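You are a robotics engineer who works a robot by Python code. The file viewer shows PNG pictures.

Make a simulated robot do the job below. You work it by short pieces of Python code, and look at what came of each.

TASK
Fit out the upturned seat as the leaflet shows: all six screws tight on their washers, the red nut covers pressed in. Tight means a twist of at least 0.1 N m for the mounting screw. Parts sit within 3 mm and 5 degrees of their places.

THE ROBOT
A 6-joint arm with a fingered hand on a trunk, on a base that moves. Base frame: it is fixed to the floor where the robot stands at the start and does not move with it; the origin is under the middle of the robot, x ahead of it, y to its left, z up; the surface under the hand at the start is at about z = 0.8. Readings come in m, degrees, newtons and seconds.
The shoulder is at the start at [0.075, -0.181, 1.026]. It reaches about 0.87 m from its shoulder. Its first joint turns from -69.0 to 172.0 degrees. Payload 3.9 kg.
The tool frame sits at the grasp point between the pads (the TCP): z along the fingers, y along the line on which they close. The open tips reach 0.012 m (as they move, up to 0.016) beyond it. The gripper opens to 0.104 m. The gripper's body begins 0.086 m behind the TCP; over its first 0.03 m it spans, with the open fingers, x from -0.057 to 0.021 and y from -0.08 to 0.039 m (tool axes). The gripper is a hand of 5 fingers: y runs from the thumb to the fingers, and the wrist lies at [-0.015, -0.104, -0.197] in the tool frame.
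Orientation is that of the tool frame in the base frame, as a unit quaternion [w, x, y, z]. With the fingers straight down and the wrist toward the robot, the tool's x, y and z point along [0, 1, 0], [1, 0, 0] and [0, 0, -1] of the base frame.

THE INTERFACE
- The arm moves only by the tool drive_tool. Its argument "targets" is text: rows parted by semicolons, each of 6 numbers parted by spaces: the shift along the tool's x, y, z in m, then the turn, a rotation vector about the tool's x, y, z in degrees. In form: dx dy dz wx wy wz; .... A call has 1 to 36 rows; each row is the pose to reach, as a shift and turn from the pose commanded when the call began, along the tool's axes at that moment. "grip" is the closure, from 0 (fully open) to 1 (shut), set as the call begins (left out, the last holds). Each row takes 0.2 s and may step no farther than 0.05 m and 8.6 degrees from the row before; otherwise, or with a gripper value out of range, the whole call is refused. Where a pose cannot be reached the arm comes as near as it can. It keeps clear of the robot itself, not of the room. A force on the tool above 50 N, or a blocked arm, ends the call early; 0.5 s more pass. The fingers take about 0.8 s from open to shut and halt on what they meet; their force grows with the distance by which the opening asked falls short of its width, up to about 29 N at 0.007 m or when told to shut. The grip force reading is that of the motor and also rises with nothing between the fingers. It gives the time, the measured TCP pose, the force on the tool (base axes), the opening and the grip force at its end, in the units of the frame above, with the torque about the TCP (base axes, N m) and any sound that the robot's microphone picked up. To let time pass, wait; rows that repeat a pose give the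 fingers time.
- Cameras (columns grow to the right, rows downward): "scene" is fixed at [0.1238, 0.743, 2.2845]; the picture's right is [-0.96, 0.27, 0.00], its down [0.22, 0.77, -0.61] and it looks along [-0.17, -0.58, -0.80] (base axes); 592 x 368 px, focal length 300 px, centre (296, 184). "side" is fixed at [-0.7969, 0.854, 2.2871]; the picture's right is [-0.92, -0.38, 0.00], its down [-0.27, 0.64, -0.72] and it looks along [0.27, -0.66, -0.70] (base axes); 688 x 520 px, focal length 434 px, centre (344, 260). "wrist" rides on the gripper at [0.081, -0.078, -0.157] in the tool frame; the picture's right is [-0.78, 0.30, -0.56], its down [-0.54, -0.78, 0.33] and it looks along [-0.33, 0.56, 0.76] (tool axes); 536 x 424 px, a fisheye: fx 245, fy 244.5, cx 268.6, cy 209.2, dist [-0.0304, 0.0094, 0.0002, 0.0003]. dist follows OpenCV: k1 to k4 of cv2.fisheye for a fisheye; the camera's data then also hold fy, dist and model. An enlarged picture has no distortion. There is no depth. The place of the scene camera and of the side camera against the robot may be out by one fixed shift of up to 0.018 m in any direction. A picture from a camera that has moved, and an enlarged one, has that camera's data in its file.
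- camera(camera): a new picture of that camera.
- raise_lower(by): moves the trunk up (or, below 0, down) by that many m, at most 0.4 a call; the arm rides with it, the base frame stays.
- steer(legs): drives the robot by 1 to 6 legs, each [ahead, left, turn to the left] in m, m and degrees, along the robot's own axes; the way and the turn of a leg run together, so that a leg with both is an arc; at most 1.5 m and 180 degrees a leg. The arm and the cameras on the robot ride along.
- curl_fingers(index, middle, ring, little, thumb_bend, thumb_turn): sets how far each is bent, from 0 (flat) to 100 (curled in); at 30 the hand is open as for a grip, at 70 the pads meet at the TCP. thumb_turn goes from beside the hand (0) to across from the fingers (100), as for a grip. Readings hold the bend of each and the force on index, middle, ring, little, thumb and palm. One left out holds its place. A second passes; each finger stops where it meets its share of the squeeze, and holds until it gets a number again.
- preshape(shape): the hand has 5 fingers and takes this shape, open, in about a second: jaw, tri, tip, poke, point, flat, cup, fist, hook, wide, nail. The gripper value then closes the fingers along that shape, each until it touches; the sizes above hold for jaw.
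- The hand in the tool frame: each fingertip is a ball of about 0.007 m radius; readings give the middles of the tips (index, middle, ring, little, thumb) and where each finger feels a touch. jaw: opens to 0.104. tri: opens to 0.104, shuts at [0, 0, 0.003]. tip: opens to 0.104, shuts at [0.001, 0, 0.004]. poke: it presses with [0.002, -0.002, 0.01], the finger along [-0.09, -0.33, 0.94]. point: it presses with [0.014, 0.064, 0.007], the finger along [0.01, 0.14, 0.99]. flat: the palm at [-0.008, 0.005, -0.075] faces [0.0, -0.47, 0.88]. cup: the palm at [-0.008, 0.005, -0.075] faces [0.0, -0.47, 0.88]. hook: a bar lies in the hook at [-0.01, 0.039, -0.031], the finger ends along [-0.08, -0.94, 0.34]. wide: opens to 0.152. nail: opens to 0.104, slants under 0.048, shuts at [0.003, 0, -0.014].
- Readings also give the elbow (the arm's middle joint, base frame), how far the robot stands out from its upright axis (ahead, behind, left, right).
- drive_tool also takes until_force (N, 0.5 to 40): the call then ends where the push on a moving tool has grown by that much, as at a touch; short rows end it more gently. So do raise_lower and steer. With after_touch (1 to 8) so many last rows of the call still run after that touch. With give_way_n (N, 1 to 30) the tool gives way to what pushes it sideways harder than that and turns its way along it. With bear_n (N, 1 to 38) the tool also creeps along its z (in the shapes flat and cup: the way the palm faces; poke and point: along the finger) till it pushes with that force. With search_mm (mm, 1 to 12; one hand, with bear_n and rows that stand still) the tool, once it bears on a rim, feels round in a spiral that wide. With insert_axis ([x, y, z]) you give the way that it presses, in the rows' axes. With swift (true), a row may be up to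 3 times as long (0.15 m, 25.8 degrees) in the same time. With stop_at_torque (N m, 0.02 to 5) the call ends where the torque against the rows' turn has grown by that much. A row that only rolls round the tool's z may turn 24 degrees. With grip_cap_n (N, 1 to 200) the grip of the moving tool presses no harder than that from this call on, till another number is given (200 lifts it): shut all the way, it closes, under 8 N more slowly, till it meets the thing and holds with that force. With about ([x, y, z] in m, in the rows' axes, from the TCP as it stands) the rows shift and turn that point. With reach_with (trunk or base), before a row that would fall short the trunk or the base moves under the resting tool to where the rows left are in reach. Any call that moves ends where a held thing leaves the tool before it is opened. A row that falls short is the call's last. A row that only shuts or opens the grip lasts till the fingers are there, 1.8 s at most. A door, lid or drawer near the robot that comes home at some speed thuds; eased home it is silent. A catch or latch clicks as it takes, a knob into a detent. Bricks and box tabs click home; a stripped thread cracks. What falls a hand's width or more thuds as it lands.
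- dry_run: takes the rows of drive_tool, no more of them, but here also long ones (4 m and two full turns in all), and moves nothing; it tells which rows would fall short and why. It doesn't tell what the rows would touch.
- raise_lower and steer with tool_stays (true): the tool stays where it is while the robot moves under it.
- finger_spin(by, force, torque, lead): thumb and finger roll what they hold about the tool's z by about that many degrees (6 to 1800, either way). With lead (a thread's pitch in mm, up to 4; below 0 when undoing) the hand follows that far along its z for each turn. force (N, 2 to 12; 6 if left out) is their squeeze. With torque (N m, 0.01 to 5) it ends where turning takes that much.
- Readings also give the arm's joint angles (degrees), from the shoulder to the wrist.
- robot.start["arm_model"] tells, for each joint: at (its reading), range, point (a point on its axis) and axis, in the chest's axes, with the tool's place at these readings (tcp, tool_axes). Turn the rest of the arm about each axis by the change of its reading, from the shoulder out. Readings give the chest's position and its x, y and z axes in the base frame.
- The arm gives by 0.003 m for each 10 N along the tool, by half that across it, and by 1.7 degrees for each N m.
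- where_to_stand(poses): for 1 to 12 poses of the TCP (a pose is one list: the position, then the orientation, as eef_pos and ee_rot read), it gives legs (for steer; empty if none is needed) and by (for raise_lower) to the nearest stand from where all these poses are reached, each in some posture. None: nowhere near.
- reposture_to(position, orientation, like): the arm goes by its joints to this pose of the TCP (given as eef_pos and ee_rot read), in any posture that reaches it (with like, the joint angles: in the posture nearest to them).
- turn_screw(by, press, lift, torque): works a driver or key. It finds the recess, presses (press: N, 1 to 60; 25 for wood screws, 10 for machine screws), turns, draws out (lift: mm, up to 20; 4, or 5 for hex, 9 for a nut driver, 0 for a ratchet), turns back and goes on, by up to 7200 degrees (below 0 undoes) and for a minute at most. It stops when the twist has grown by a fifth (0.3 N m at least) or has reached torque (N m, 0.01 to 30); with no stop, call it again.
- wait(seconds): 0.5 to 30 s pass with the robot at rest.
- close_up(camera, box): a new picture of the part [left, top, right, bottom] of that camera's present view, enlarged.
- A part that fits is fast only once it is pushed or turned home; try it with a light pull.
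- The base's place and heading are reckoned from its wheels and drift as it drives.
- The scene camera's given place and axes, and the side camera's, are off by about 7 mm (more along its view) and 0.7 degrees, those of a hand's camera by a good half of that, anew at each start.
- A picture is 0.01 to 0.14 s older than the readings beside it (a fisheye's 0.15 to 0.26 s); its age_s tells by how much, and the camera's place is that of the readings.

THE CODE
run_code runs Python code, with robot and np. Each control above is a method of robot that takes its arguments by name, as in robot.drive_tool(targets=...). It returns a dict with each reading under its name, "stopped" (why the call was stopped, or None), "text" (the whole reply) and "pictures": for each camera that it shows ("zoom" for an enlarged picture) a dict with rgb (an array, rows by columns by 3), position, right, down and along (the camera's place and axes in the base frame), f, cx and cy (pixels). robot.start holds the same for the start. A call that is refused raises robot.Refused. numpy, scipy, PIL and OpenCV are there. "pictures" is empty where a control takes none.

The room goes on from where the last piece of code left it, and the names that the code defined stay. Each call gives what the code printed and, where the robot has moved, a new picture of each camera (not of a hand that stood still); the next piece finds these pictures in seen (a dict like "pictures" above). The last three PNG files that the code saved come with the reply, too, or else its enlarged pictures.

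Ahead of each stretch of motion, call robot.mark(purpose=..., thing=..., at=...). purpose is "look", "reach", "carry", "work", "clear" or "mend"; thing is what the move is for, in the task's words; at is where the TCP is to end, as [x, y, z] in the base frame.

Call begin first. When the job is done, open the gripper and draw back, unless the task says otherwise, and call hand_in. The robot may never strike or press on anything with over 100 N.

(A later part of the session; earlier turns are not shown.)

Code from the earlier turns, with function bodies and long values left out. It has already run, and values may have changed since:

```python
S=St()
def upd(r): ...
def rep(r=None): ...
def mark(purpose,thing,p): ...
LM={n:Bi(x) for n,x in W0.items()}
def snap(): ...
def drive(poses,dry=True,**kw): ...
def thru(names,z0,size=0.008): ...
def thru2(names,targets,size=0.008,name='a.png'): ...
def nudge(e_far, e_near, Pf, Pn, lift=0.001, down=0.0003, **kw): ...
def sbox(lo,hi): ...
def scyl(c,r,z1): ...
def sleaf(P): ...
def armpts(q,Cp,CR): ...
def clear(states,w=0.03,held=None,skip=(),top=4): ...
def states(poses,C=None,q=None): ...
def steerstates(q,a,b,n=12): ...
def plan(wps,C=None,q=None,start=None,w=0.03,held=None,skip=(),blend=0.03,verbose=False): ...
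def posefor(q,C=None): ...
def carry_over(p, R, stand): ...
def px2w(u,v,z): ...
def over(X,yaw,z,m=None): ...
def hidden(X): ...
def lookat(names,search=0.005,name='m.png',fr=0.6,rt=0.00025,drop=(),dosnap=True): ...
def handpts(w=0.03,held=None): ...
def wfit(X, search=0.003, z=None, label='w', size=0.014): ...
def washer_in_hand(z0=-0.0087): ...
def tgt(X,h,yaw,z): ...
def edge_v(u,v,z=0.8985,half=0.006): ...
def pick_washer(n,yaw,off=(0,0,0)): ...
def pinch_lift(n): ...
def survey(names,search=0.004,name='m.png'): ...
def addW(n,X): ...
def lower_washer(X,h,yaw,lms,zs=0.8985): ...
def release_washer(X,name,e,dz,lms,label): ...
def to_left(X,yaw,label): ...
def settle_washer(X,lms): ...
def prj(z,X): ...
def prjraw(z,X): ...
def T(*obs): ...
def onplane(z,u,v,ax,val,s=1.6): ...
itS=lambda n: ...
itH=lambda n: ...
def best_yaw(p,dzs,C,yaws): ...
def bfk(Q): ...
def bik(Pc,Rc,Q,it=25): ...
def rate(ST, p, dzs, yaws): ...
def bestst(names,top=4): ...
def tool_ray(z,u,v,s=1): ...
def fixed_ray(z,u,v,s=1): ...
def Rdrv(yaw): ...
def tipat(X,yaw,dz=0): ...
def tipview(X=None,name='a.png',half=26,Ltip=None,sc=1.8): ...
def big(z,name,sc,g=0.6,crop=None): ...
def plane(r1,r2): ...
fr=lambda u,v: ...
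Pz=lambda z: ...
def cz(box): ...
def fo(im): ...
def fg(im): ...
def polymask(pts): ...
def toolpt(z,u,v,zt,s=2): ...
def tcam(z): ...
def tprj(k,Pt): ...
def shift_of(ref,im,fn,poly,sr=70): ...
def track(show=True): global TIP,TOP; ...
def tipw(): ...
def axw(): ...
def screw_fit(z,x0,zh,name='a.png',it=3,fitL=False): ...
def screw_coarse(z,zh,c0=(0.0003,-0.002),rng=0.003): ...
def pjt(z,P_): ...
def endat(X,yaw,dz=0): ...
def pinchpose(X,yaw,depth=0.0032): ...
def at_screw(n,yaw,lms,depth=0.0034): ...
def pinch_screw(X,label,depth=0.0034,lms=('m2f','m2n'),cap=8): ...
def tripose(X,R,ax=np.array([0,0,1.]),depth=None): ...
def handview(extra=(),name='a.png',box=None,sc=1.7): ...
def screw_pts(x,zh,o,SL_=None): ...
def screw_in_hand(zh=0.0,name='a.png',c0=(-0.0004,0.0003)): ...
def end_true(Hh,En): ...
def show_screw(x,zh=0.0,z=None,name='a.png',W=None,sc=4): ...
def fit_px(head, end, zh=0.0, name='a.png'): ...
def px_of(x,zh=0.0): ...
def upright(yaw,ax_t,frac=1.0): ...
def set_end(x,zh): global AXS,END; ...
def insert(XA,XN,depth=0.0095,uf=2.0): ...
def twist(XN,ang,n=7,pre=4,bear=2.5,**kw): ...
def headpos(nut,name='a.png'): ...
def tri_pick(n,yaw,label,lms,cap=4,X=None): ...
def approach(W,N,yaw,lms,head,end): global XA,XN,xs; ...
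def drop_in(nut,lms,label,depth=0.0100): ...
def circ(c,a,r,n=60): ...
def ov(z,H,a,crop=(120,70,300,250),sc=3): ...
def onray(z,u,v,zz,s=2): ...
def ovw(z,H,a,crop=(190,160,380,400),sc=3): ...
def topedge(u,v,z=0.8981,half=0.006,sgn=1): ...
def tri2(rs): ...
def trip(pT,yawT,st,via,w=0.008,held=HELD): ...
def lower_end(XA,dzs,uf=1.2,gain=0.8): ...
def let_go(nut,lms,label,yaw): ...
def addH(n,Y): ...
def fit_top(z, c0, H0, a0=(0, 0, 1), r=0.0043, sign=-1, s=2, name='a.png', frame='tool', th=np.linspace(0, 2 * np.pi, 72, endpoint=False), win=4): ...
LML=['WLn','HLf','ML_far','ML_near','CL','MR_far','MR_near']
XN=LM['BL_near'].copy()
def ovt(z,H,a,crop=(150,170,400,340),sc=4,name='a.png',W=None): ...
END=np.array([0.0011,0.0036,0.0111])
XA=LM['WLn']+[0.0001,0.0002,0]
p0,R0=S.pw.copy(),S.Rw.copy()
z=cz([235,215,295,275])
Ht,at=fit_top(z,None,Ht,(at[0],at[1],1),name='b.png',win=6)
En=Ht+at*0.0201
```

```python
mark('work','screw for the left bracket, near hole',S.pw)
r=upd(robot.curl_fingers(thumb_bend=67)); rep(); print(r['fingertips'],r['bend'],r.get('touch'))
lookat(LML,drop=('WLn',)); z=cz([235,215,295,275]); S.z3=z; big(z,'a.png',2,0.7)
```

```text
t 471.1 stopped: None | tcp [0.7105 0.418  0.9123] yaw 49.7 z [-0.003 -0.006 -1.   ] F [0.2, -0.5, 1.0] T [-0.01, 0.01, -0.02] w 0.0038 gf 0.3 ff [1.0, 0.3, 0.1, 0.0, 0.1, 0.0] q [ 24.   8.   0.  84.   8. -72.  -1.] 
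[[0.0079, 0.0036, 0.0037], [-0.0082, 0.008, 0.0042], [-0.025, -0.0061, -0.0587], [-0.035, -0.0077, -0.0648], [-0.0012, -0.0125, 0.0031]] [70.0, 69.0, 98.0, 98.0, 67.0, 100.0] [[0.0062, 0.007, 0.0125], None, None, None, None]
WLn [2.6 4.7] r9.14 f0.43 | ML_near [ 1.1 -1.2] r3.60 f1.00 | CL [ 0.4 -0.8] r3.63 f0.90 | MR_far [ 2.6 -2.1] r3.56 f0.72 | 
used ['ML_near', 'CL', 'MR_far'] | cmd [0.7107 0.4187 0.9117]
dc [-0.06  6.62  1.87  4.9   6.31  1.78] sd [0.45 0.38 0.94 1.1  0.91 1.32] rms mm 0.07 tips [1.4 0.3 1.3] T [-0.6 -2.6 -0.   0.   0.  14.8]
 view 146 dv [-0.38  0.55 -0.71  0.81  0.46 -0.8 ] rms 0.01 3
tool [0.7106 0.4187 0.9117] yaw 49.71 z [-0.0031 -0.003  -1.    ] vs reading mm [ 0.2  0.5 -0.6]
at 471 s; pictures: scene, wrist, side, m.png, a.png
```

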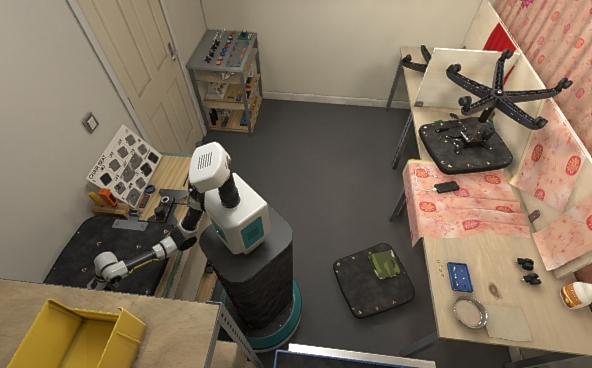

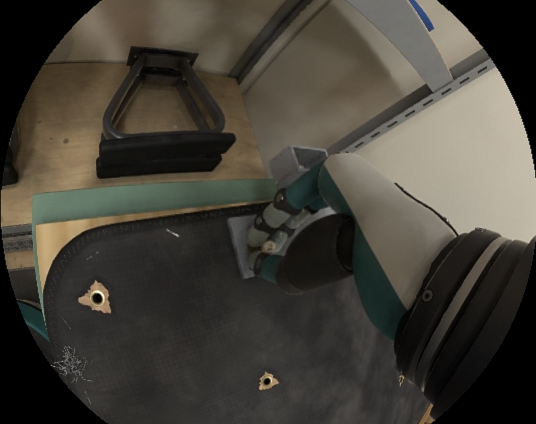

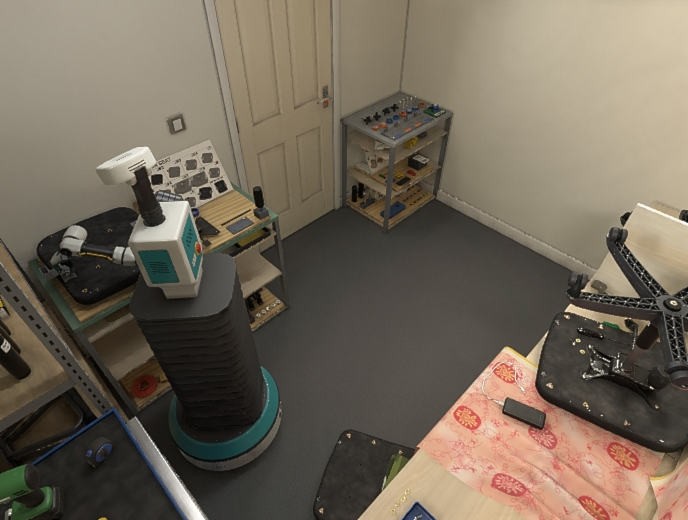

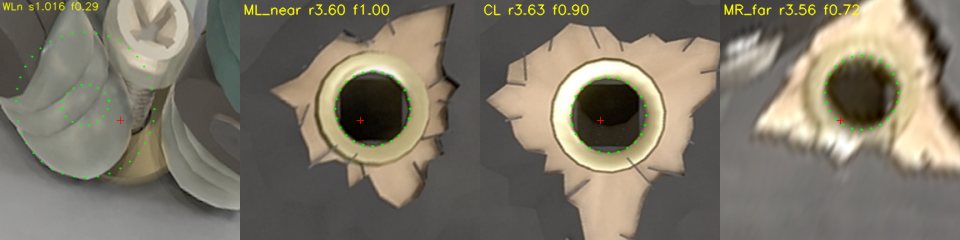

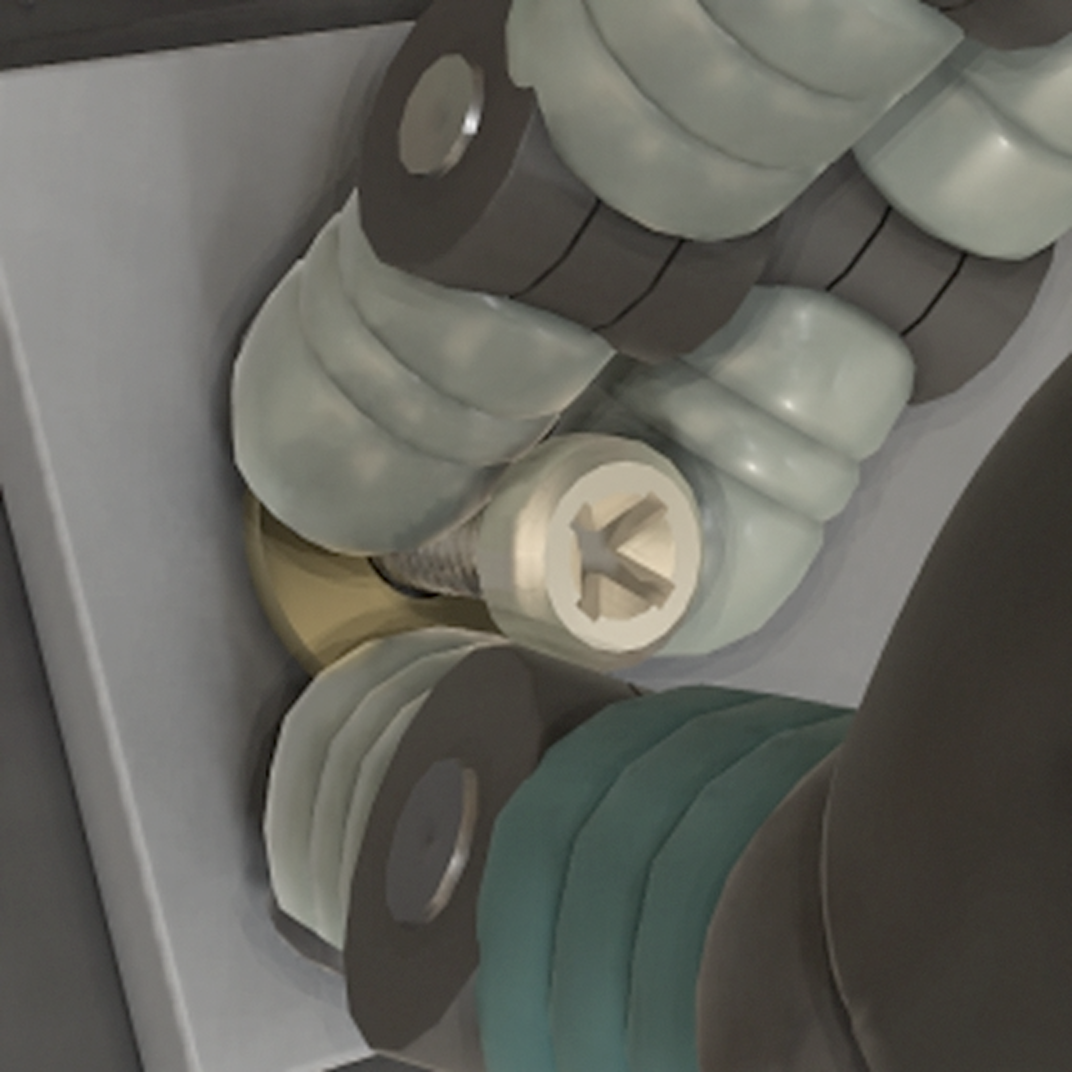

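```python
Ht,at=fit_top(z,None,toolpt(z,623,555,-0.005,2),(0.1,0.2,1),name='b.png',win=5); En=Ht+at*0.0201; print('head-nut',(S.pw+S.Rw@Ht-XN)*1000,'end-nut',(S.pw+S.Rw@En-XN)*1000,'axis',S.Rw@at)
ovt(z,Ht,at,crop=(100,180,370,370),W=LM['WLn'])
```

```text
H [-1.22 -1.08 -5.72] axis [0.113 0.267 0.957] inl 59 of 72
head-nut [-1.7714 -5.4722 23.8083] end-nut [-0.0891  0.0252  4.5481] axis [ 0.0837  0.2735 -0.9582]
at 471 s; pictures: b.png, a.png
```

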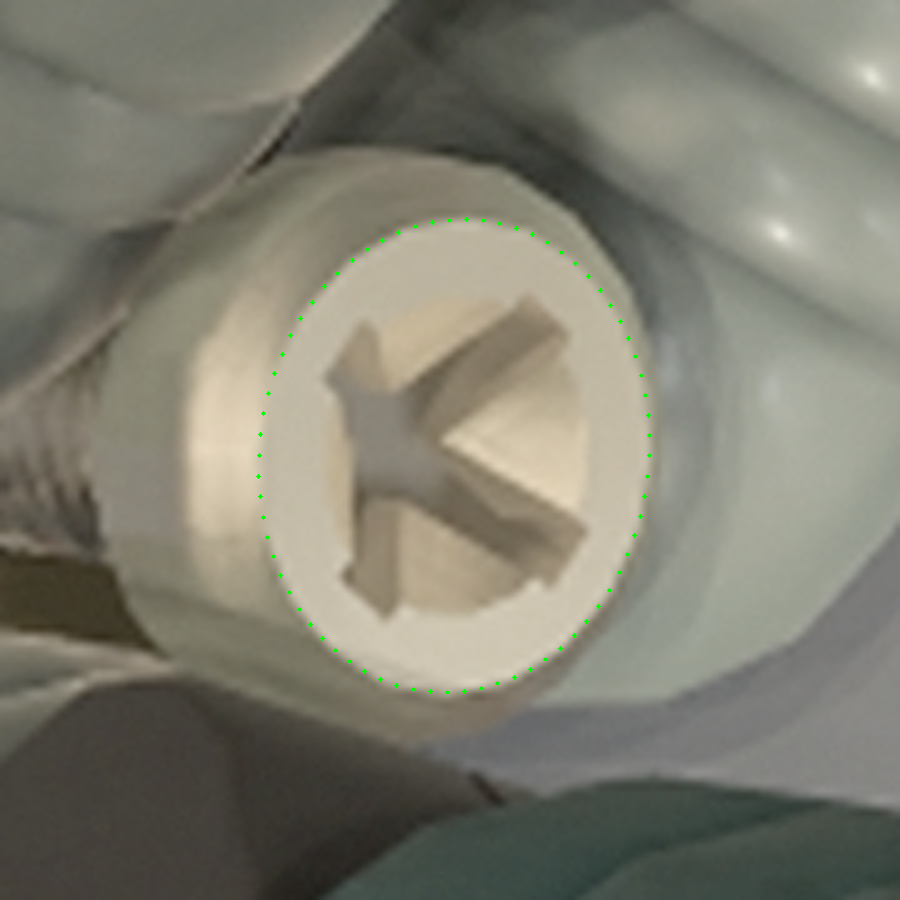

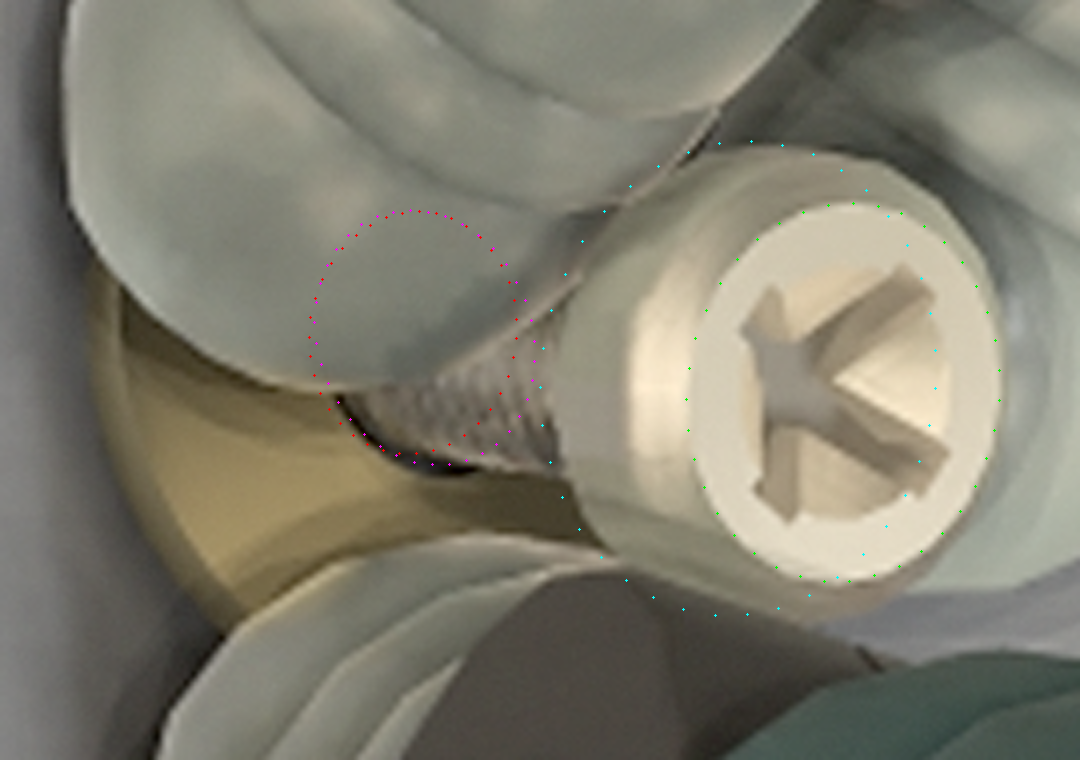

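```python
r=upd(robot.curl_fingers(index=68.7)); rep(); print(r['fingertips'],r['bend'],r.get('touch'))
snap(); z=cz([235,215,295,275]); big(z,'b.png',1.5,0.7)
p0,R0=S.pw.copy(),S.Rw.copy()
drive([(p0+[0.0015*t,0.0042*t,z_],R0) for t,z_ in((0,0.0009),(0.25,0.0012),(0.5,0.0012),(0.75,0.0012),(1,0.0012),(1,0.0012),(1,0.0012))],dry=False)
lookat(LML,drop=('WLn',)); z=cz([235,215,295,275]); S.z3=z; big(z,'a.png',2,0.7)
```

```text
t 472.4 stopped: None | tcp [0.7102 0.4179 0.9128] yaw 49.7 z [-0.003 -0.006 -1.   ] F [0.3, -0.3, 1.3] T [-0.02, -0.02, -0.01] w 0.0063 gf 0.8 ff [0.9, 1.1, 0.0, 0.0, 0.0, 0.0] q [ 24.   8.   0.  84.   8. -72.  -1.] 
[[0.0088, 0.0066, 0.0031], [-0.0082, 0.008, 0.0042], [-0.025, -0.0061, -0.0587], [-0.035, -0.0077, -0.0648], [-0.0012, -0.0125, 0.0031]] [69.0, 69.0, 98.0, 98.0, 67.0, 100.0] [[0.006, 0.0093, 0.0123], [-0.0065, 0.0062, 0.0116], None, None, None]
t 474.0 stopped: None | tcp [0.7115 0.4224 0.9132] yaw 49.7 z [-0.003 -0.006 -1.   ] F [-0.2, 0.2, 0.1] T [-0.02, 0.0, 0.01] w 0.0079 gf 0.6 ff [0.0, 0.2, 0.0, 0.1, 0.0, 0.1] q [ 25.   8.   0.  83.   8. -72.  -1.] 
   > mean force: [-0.12, 0.08, 0.08]
ML_near [-1.5  0. ] r3.56 f1.00 | CL [-0.9 -0.7] r3.59 f0.90 | MR_far [-3.7  1.9] r3.51 f0.71 | 
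used ['ML_near', 'CL', 'MR_far'] | cmd [0.7121 0.4229 0.9129]
dc [-0.07  6.61  1.87  4.89  6.35  1.76] sd [0.45 0.38 0.94 1.1  0.91 1.31] rms mm 0.07 tips [1.4 0.3 1.3] T [-0.5 -2.4 -0.   0.  -0.  14.8]
 view 148 dv [ 0.45  0.6   0.79 -0.55 -2.14 -0.38] rms 0.01 3
tool [0.7123 0.4228 0.9118] yaw 49.71 z [-0.0028 -0.0036 -1.    ] vs reading mm [ 0.7  0.4 -1.5]
at 475 s; pictures: scene, wrist, side, b.png, m.png, a.png
```

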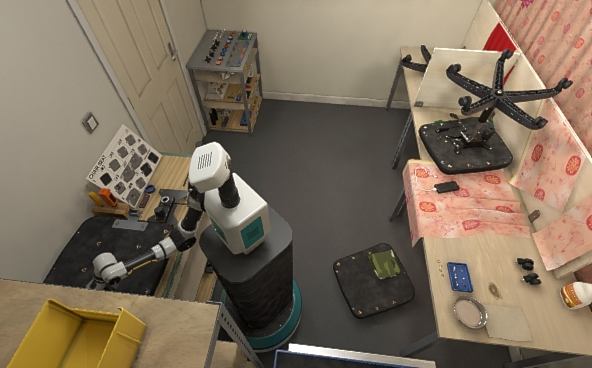

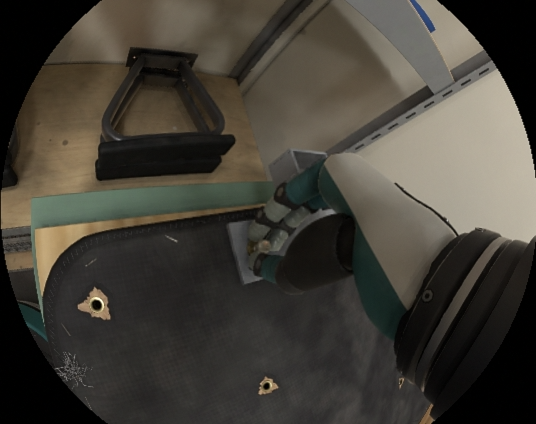

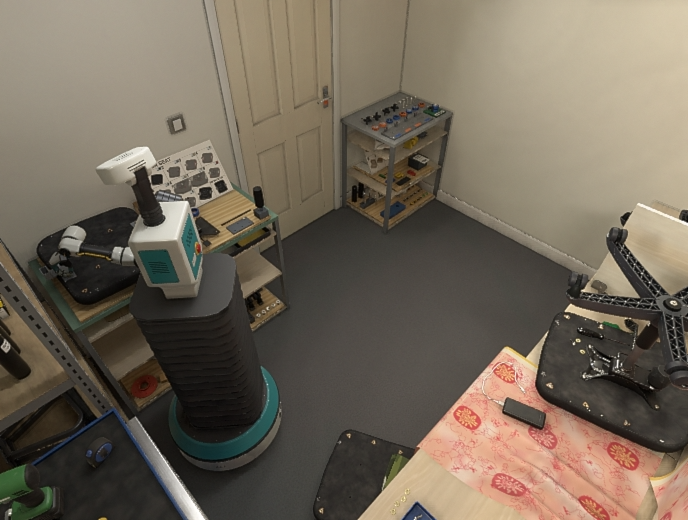

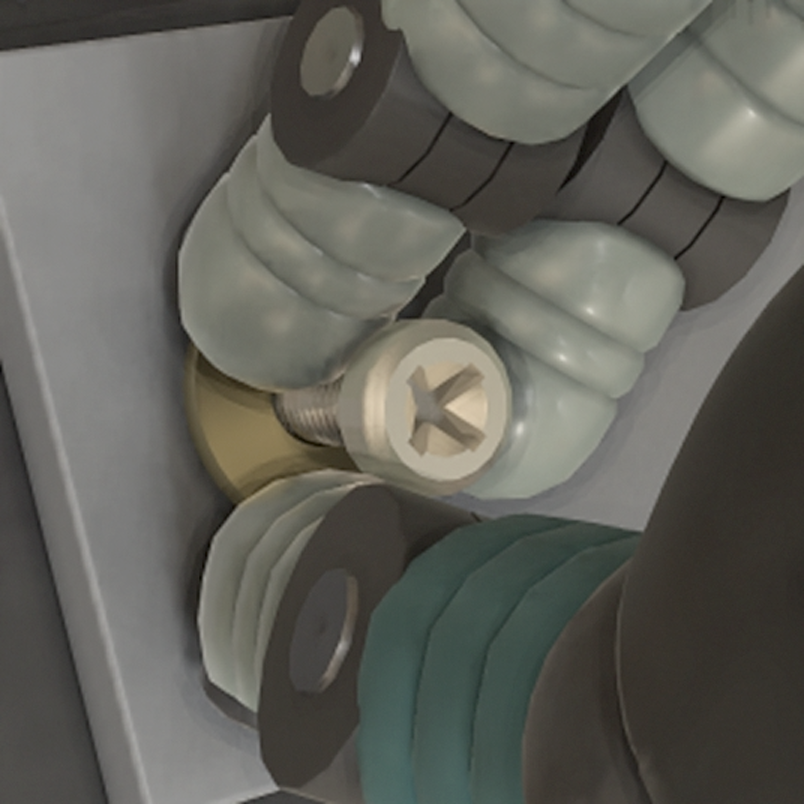

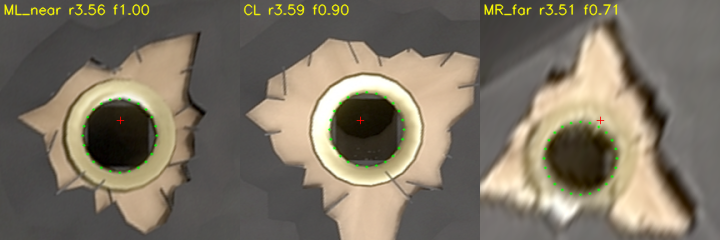

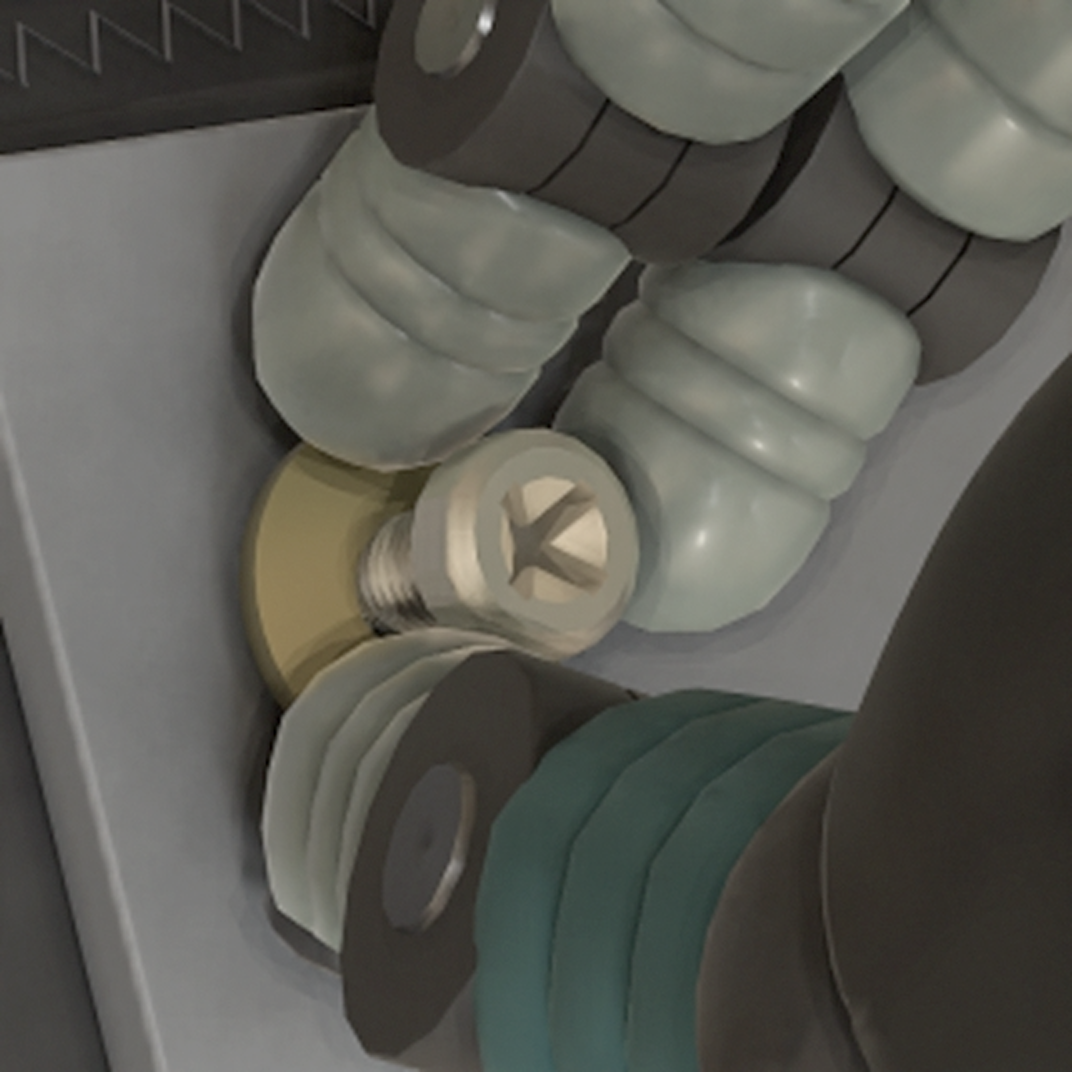

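```python
Ht,at=fit_top(z,None,toolpt(z,553,538,-0.001,2),(0.1,0.05,1),name='b.png',win=5); En=Ht+at*0.0201; print('head-nut',(S.pw+S.Rw@Ht-XN)*1000,'end-nut',(S.pw+S.Rw@En-XN)*1000,'axis',S.Rw@at)
mw=wfit(np.r_[XN[:2],0.9001]); print('washer',(mw['Y']-XN)*1000,mw['fr'])
ovt(z,Ht,at,crop=(100,180,370,370),W=XN+[0,0,0.0064])
for u in(0.70,): print(u,topedge(u,0.398,sgn=-1),topedge(u,0.448))
print(S.r['fingertips'])
```

```text
H [ 0.68 -0.39 -2.4 ] axis [-0.026  0.192  0.981] inl 34 of 72
head-nut [-1.1625  0.4423 20.5219] end-nut [1.6849 2.9744 0.7864] axis [ 0.1417  0.126  -0.9819]
washer [1.0439 0.8605 6.4659] 0.25925925925925924
0.7 [(0.39853, np.float64(18.6))] [(0.44843, np.float64(10.5))]
[[0.0087, 0.0088, 0.0034], [-0.0081, 0.0102, 0.0038], [-0.025, -0.0061, -0.0587], [-0.035, -0.0077, -0.0648], [-0.0012, -0.0125, 0.0031]]
at 475 s; pictures: b.png, a.png
```

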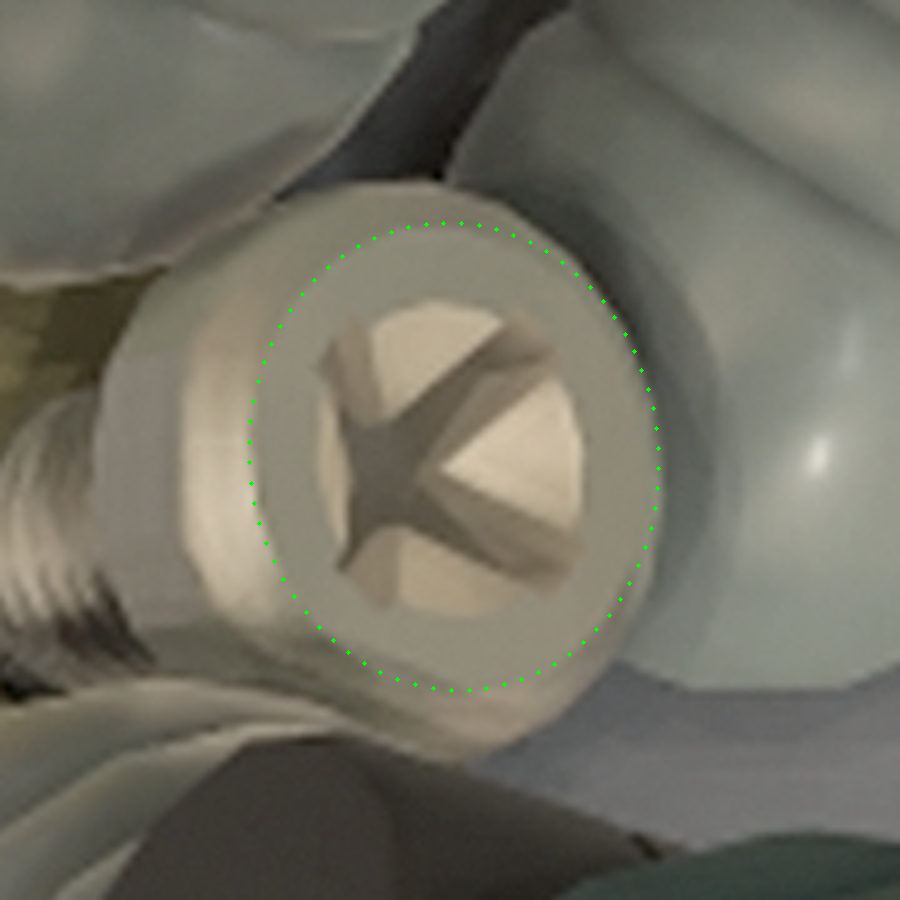

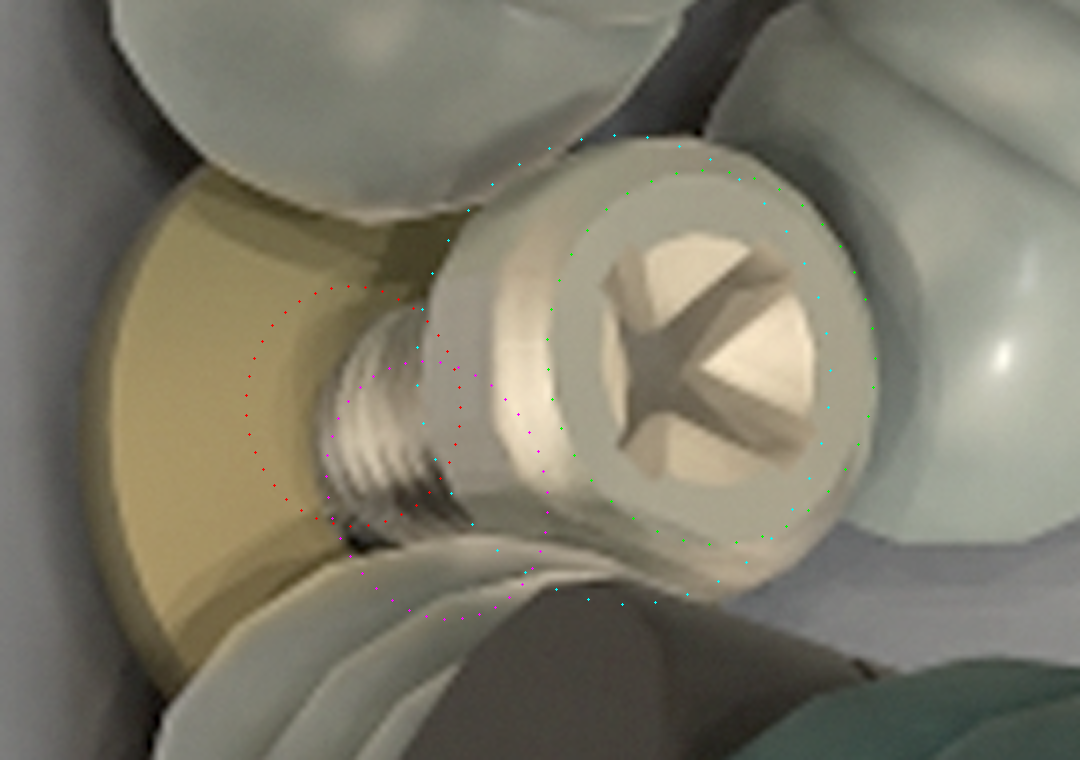

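```python
p0,R0=S.pw.copy(),S.Rw.copy()
drive([(p0+[-0.0010*t,-0.0013*t,z_],R0) for t,z_ in((0,-0.0006),(0,-0.0011),(0.3,-0.0011),(0.6,-0.0011),(0.9,-0.0011),(1.15,-0.0011),(1.15,-0.0011),(1.15,-0.0011))],dry=False)
lookat(LML,drop=('WLn',)); z=cz([235,215,295,275]); S.z3=z; ovt(z,Ht,at,crop=(100,180,370,370),W=XN+[0,0,0.0064])
```

```text
t 476.7 stopped: None | tcp [0.7108 0.4219 0.9118] yaw 49.7 z [-0.003 -0.008 -1.   ] F [-0.1, 0.3, 1.0] T [-0.01, 0.0, 0.02] w 0.008 gf 0.1 ff [0.2, 0.7, 0.0, 0.1, 0.1, 0.0] q [ 25.   8.   0.  84.   8. -72.  -1.] 
   > mean force: [-0.13, -0.13, 0.67]
   > touch: [-, [-0.0062, 0.0061, 0.0099], -, -, -]
ML_near [-1.3  0.2] r3.57 f1.00 | CL [-0.9 -0.1] r3.61 f0.85 | MR_far [-1.9  0.5] r3.55 f0.69 | 
used ['ML_near', 'CL', 'MR_far'] | cmd [0.7111 0.4213 0.9107]
dc [-0.07  6.61  1.87  4.89  6.36  1.75] sd [0.45 0.38 0.94 1.1  0.9  1.31] rms mm 0.07 tips [1.4 0.3 1.3] T [-0.4 -2.4  0.   0.  -0.  14.8]
 view 149 dv [ 0.79 -0.    0.46  0.34 -0.29  0.4 ] rms 0.01 3
tool [0.711  0.4216 0.9114] yaw 49.72 z [-0.004  -0.0044 -1.    ] vs reading mm [ 0.1 -0.4 -0.4]
at 477 s; pictures: scene, wrist, side, m.png, a.png
```

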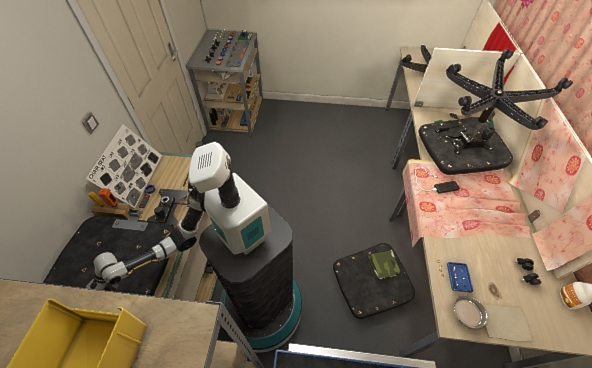

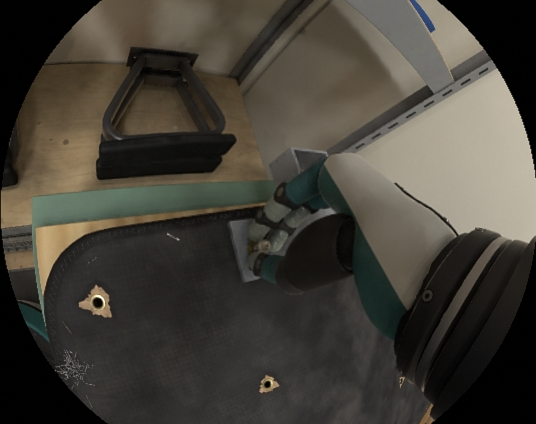

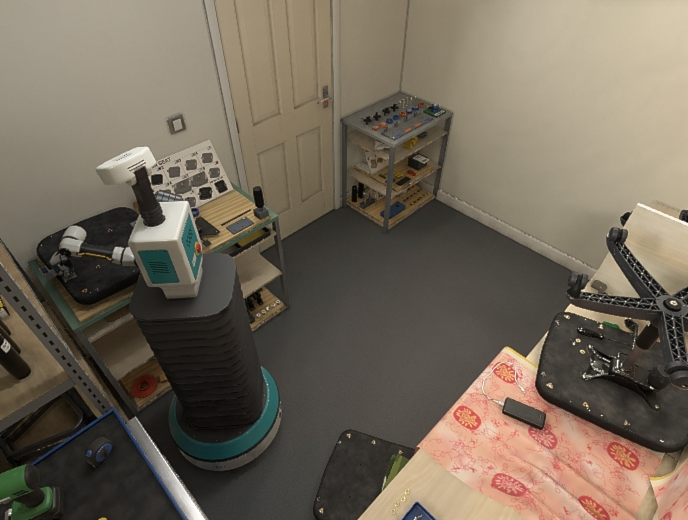

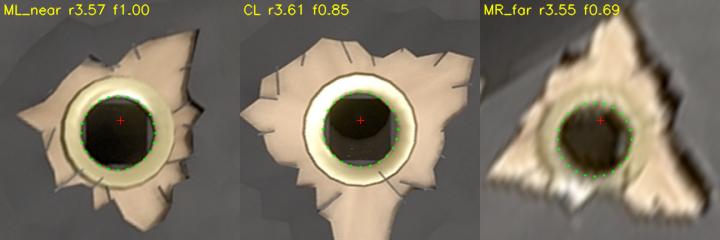

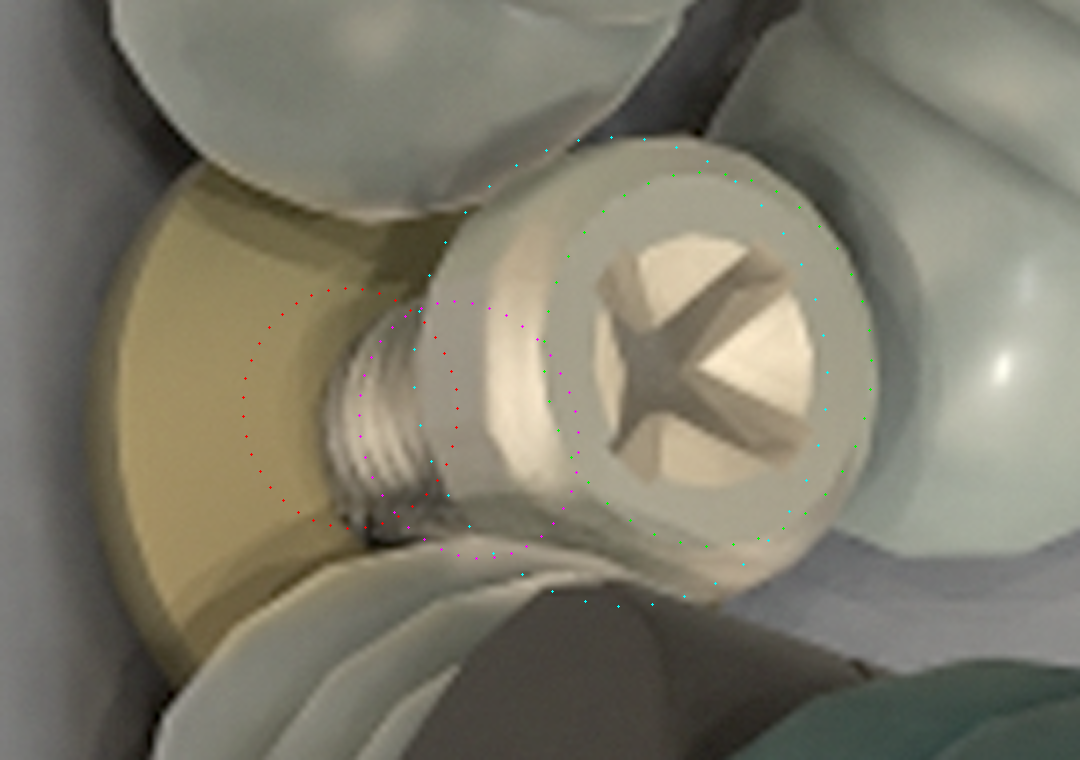

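```python
p0,R0=S.pw.copy(),S.Rw.copy()
drive([(p0+[0.0004*t,-0.0011*t,-0.0001],R0) for t in(0.35,0.7,1,1,1,1)],dry=False)
lookat(LML,drop=('WLn',)); z=cz([235,215,295,275]); S.z3=z; ovt(z,Ht,at,crop=(100,180,370,370),W=XN+[0,0,0.0064])
print(topedge(0.70,0.398,sgn=-1),topedge(0.70,0.448))
```

```text
t 478.0 stopped: None | tcp [0.7103 0.422  0.9113] yaw 49.7 z [-0.003 -0.006 -1.   ] F [-0.2, -0.2, 1.8] T [-0.03, 0.0, 0.01] w 0.0079 gf 1.0 ff [0.1, 1.8, 0.1, 0.0, 0.2, 0.0] q [ 24.   8.   0.  84.   8. -72.  -1.] 
   > mean force: [-0.03, 0.4, 1.53]
   > touch: [-, [-0.0054, 0.0051, 0.0108], -, -, -]
WLn [ 0.6 -0.9] r8.91 f0.36 | ML_near [-0.1 -0.3] r3.55 f1.00 | CL [ 0.7 -1. ] r3.59 f0.88 | MR_far [-2.2  1.3] r3.50 f0.75 | 
used ['ML_near', 'CL', 'MR_far'] | cmd [0.7114 0.4205 0.9113]
dc [-0.08  6.61  1.88  4.88  6.4   1.74] sd [0.45 0.38 0.94 1.1  0.9  1.31] rms mm 0.07 tips [1.4 0.3 1.3] T [-0.4 -2.3  0.   0.  -0.  14.9]
 view 150 dv [-0.73  1.02  1.04 -0.55 -1.28  0.03] rms 0.01 3
tool [0.7111 0.4209 0.9112] yaw 49.73 z [-0.0024 -0.0029 -1.    ] vs reading mm [ 0.9 -1.3 -0.2]
[(0.39848, np.float64(17.9))] [(0.44853, np.float64(11.1))]
at 478 s; pictures: scene, wrist, side, m.png, a.png
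```

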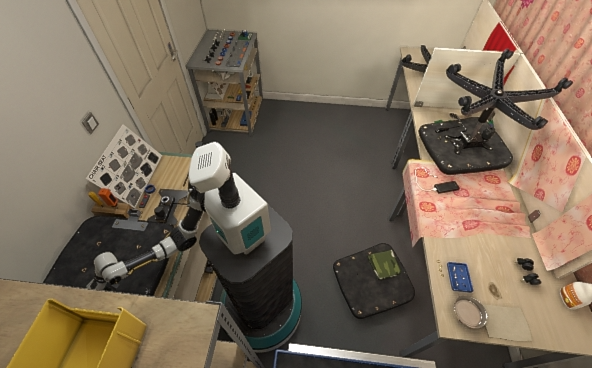

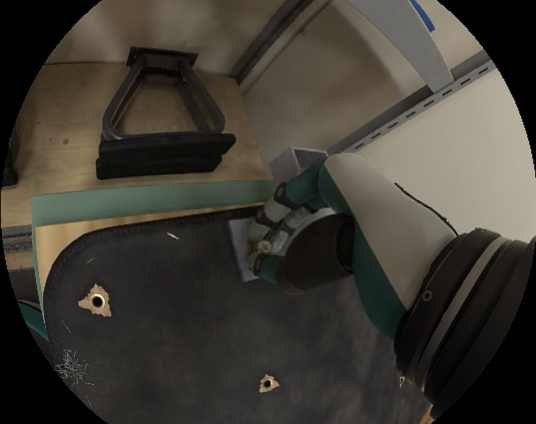

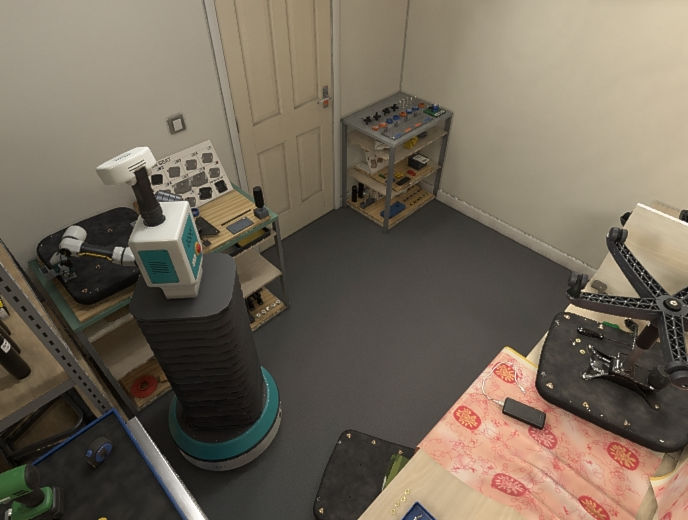

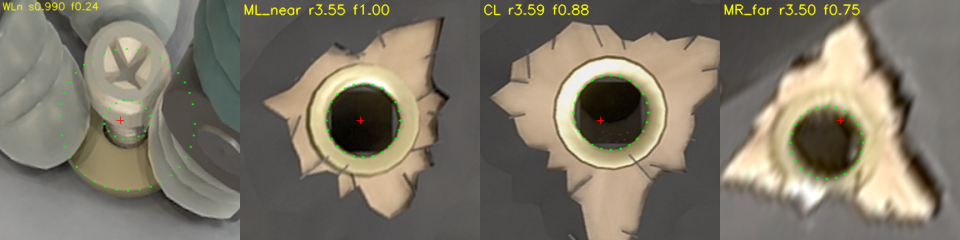

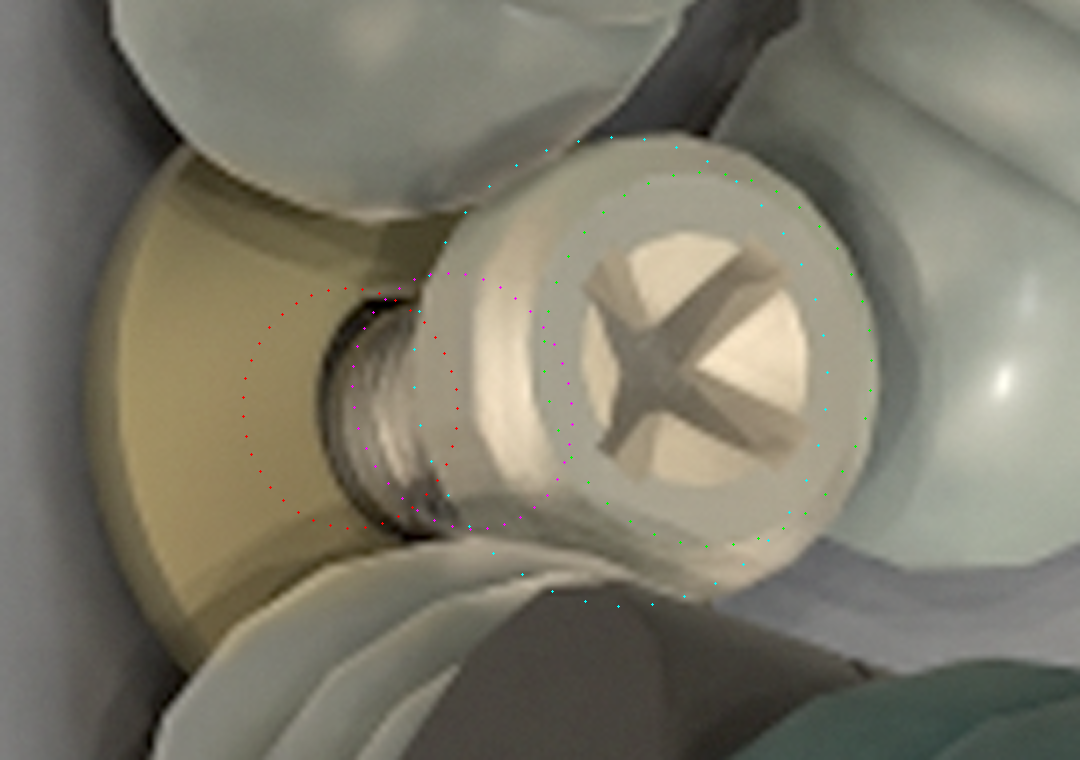

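```python
r=upd(robot.curl_fingers(thumb_bend=66)); rep(); print(r['fingertips'],r['bend'],r.get('touch'))
snap(); z=cz([235,215,295,275]); S.z3=z; ovt(z,Ht,at,crop=(100,180,370,370),W=XN+[0,0,0.0064])
```

```text
t 479.0 stopped: None | tcp [0.7102 0.422  0.9113] yaw 49.7 z [-0.003 -0.006 -1.   ] F [0.5, 0.7, 2.7] T [0.02, -0.02, 0.01] w 0.009 gf 0.7 ff [0.1, 1.7, 0.0, 0.0, 0.0, 0.0] q [ 24.   8.   0.  84.   8. -72.  -1.] 
[[0.0087, 0.0088, 0.0034], [-0.0081, 0.0088, 0.0036], [-0.025, -0.0061, -0.0587], [-0.035, -0.0077, -0.0648], [-0.0011, -0.0136, 0.0033]] [68.0, 69.0, 98.0, 98.0, 66.0, 100.0] [None, [-0.0058, 0.0061, 0.0106], None, None, None]
at 479 s; pictures: scene, wrist, side, a.png
```

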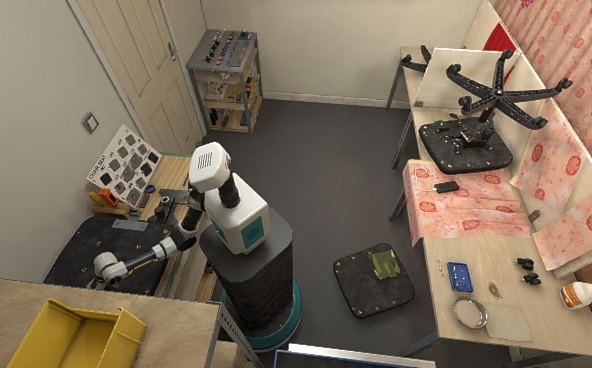

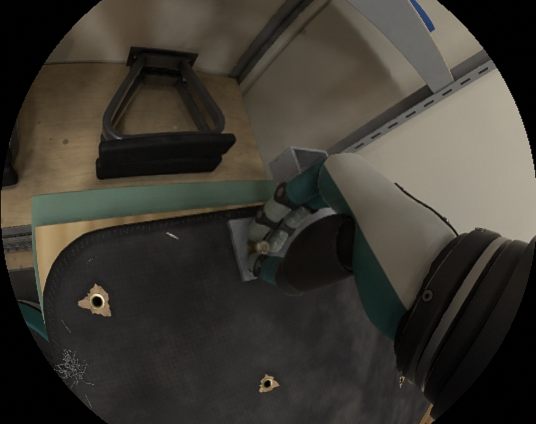

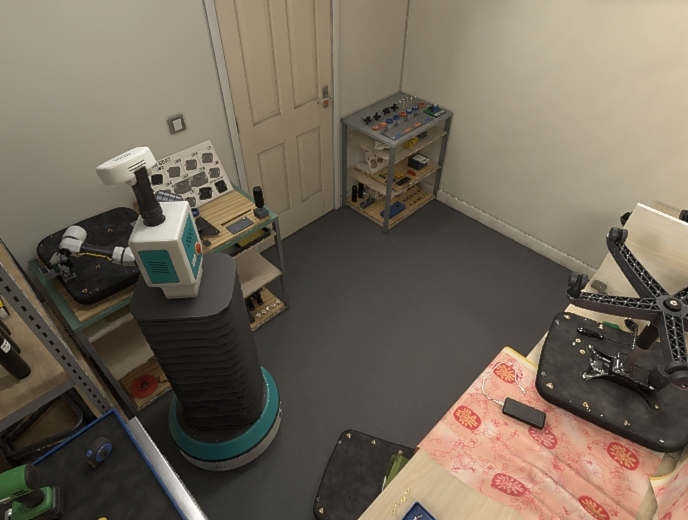

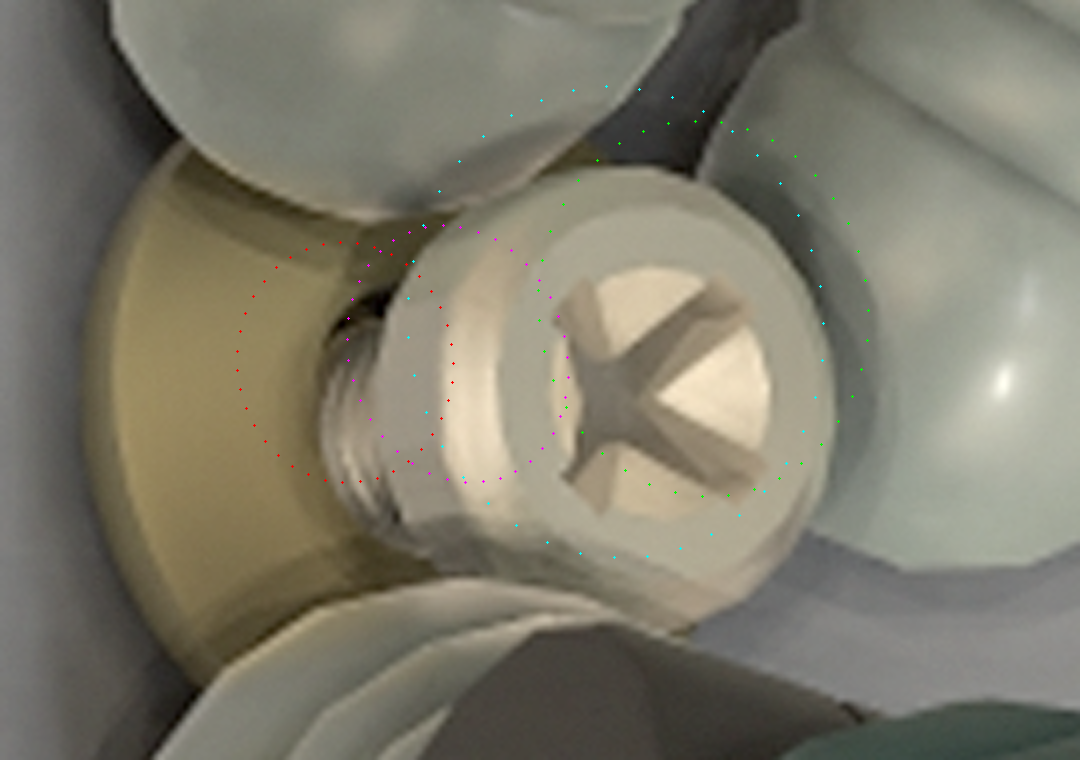

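```python
p0,R0=S.pw.copy(),S.Rw.copy()
drive([(p0+[0.0018*t,0.0022*t,z_],R0) for t,z_ in((0,0.0008),(0.1,0.0014),(0.4,0.0014),(0.7,0.0014),(1,0.0014),(1,0.0014),(1,0.0014))],dry=False)
lookat(LML,drop=('WLn',)); z=cz([235,215,295,275]); S.z3=z; big(z,'a.png',2,0.7)
```

```text
t 480.5 stopped: None | tcp [0.7111 0.4218 0.9126] yaw 49.7 z [-0.003 -0.006 -1.   ] F [0.1, 0.1, -0.7] T [0.0, -0.01, 0.01] w 0.0094 gf 0.2 ff [0.0, 0.0, 0.0, 0.0, 0.0, 0.1] q [ 25.   8.   0.  84.   8. -72.  -1.] 
   > mean force: [-0.28, 0.12, 0.05]
WLn [ 0.7 -0.6] r8.85 f0.44 | ML_near [ 0.2 -1.3] r3.58 f1.00 | CL [-0.  -1.1] r3.60 f0.89 | MR_far [ 0.7 -1.5] r3.57 f0.68 | 
used ['ML_near', 'CL', 'MR_far'] | cmd [0.7129 0.4231 0.9126]
dc [-0.08  6.61  1.88  4.88  6.39  1.74] sd [0.45 0.38 0.94 1.1  0.9  1.31] rms mm 0.07 tips [1.4 0.3 1.3] T [-0.5 -2.2  0.   0.  -0.  14.8]
 view 152 dv [-0.11  0.87 -0.28  0.7  -0.43 -0.34] rms 0.00 3
tool [0.7129 0.4218 0.9123] yaw 49.72 z [-0.003  -0.0032 -1.    ] vs reading mm [ 1.8 -0.  -0.3]
at 481 s; pictures: scene, wrist, side, m.png, a.png
```

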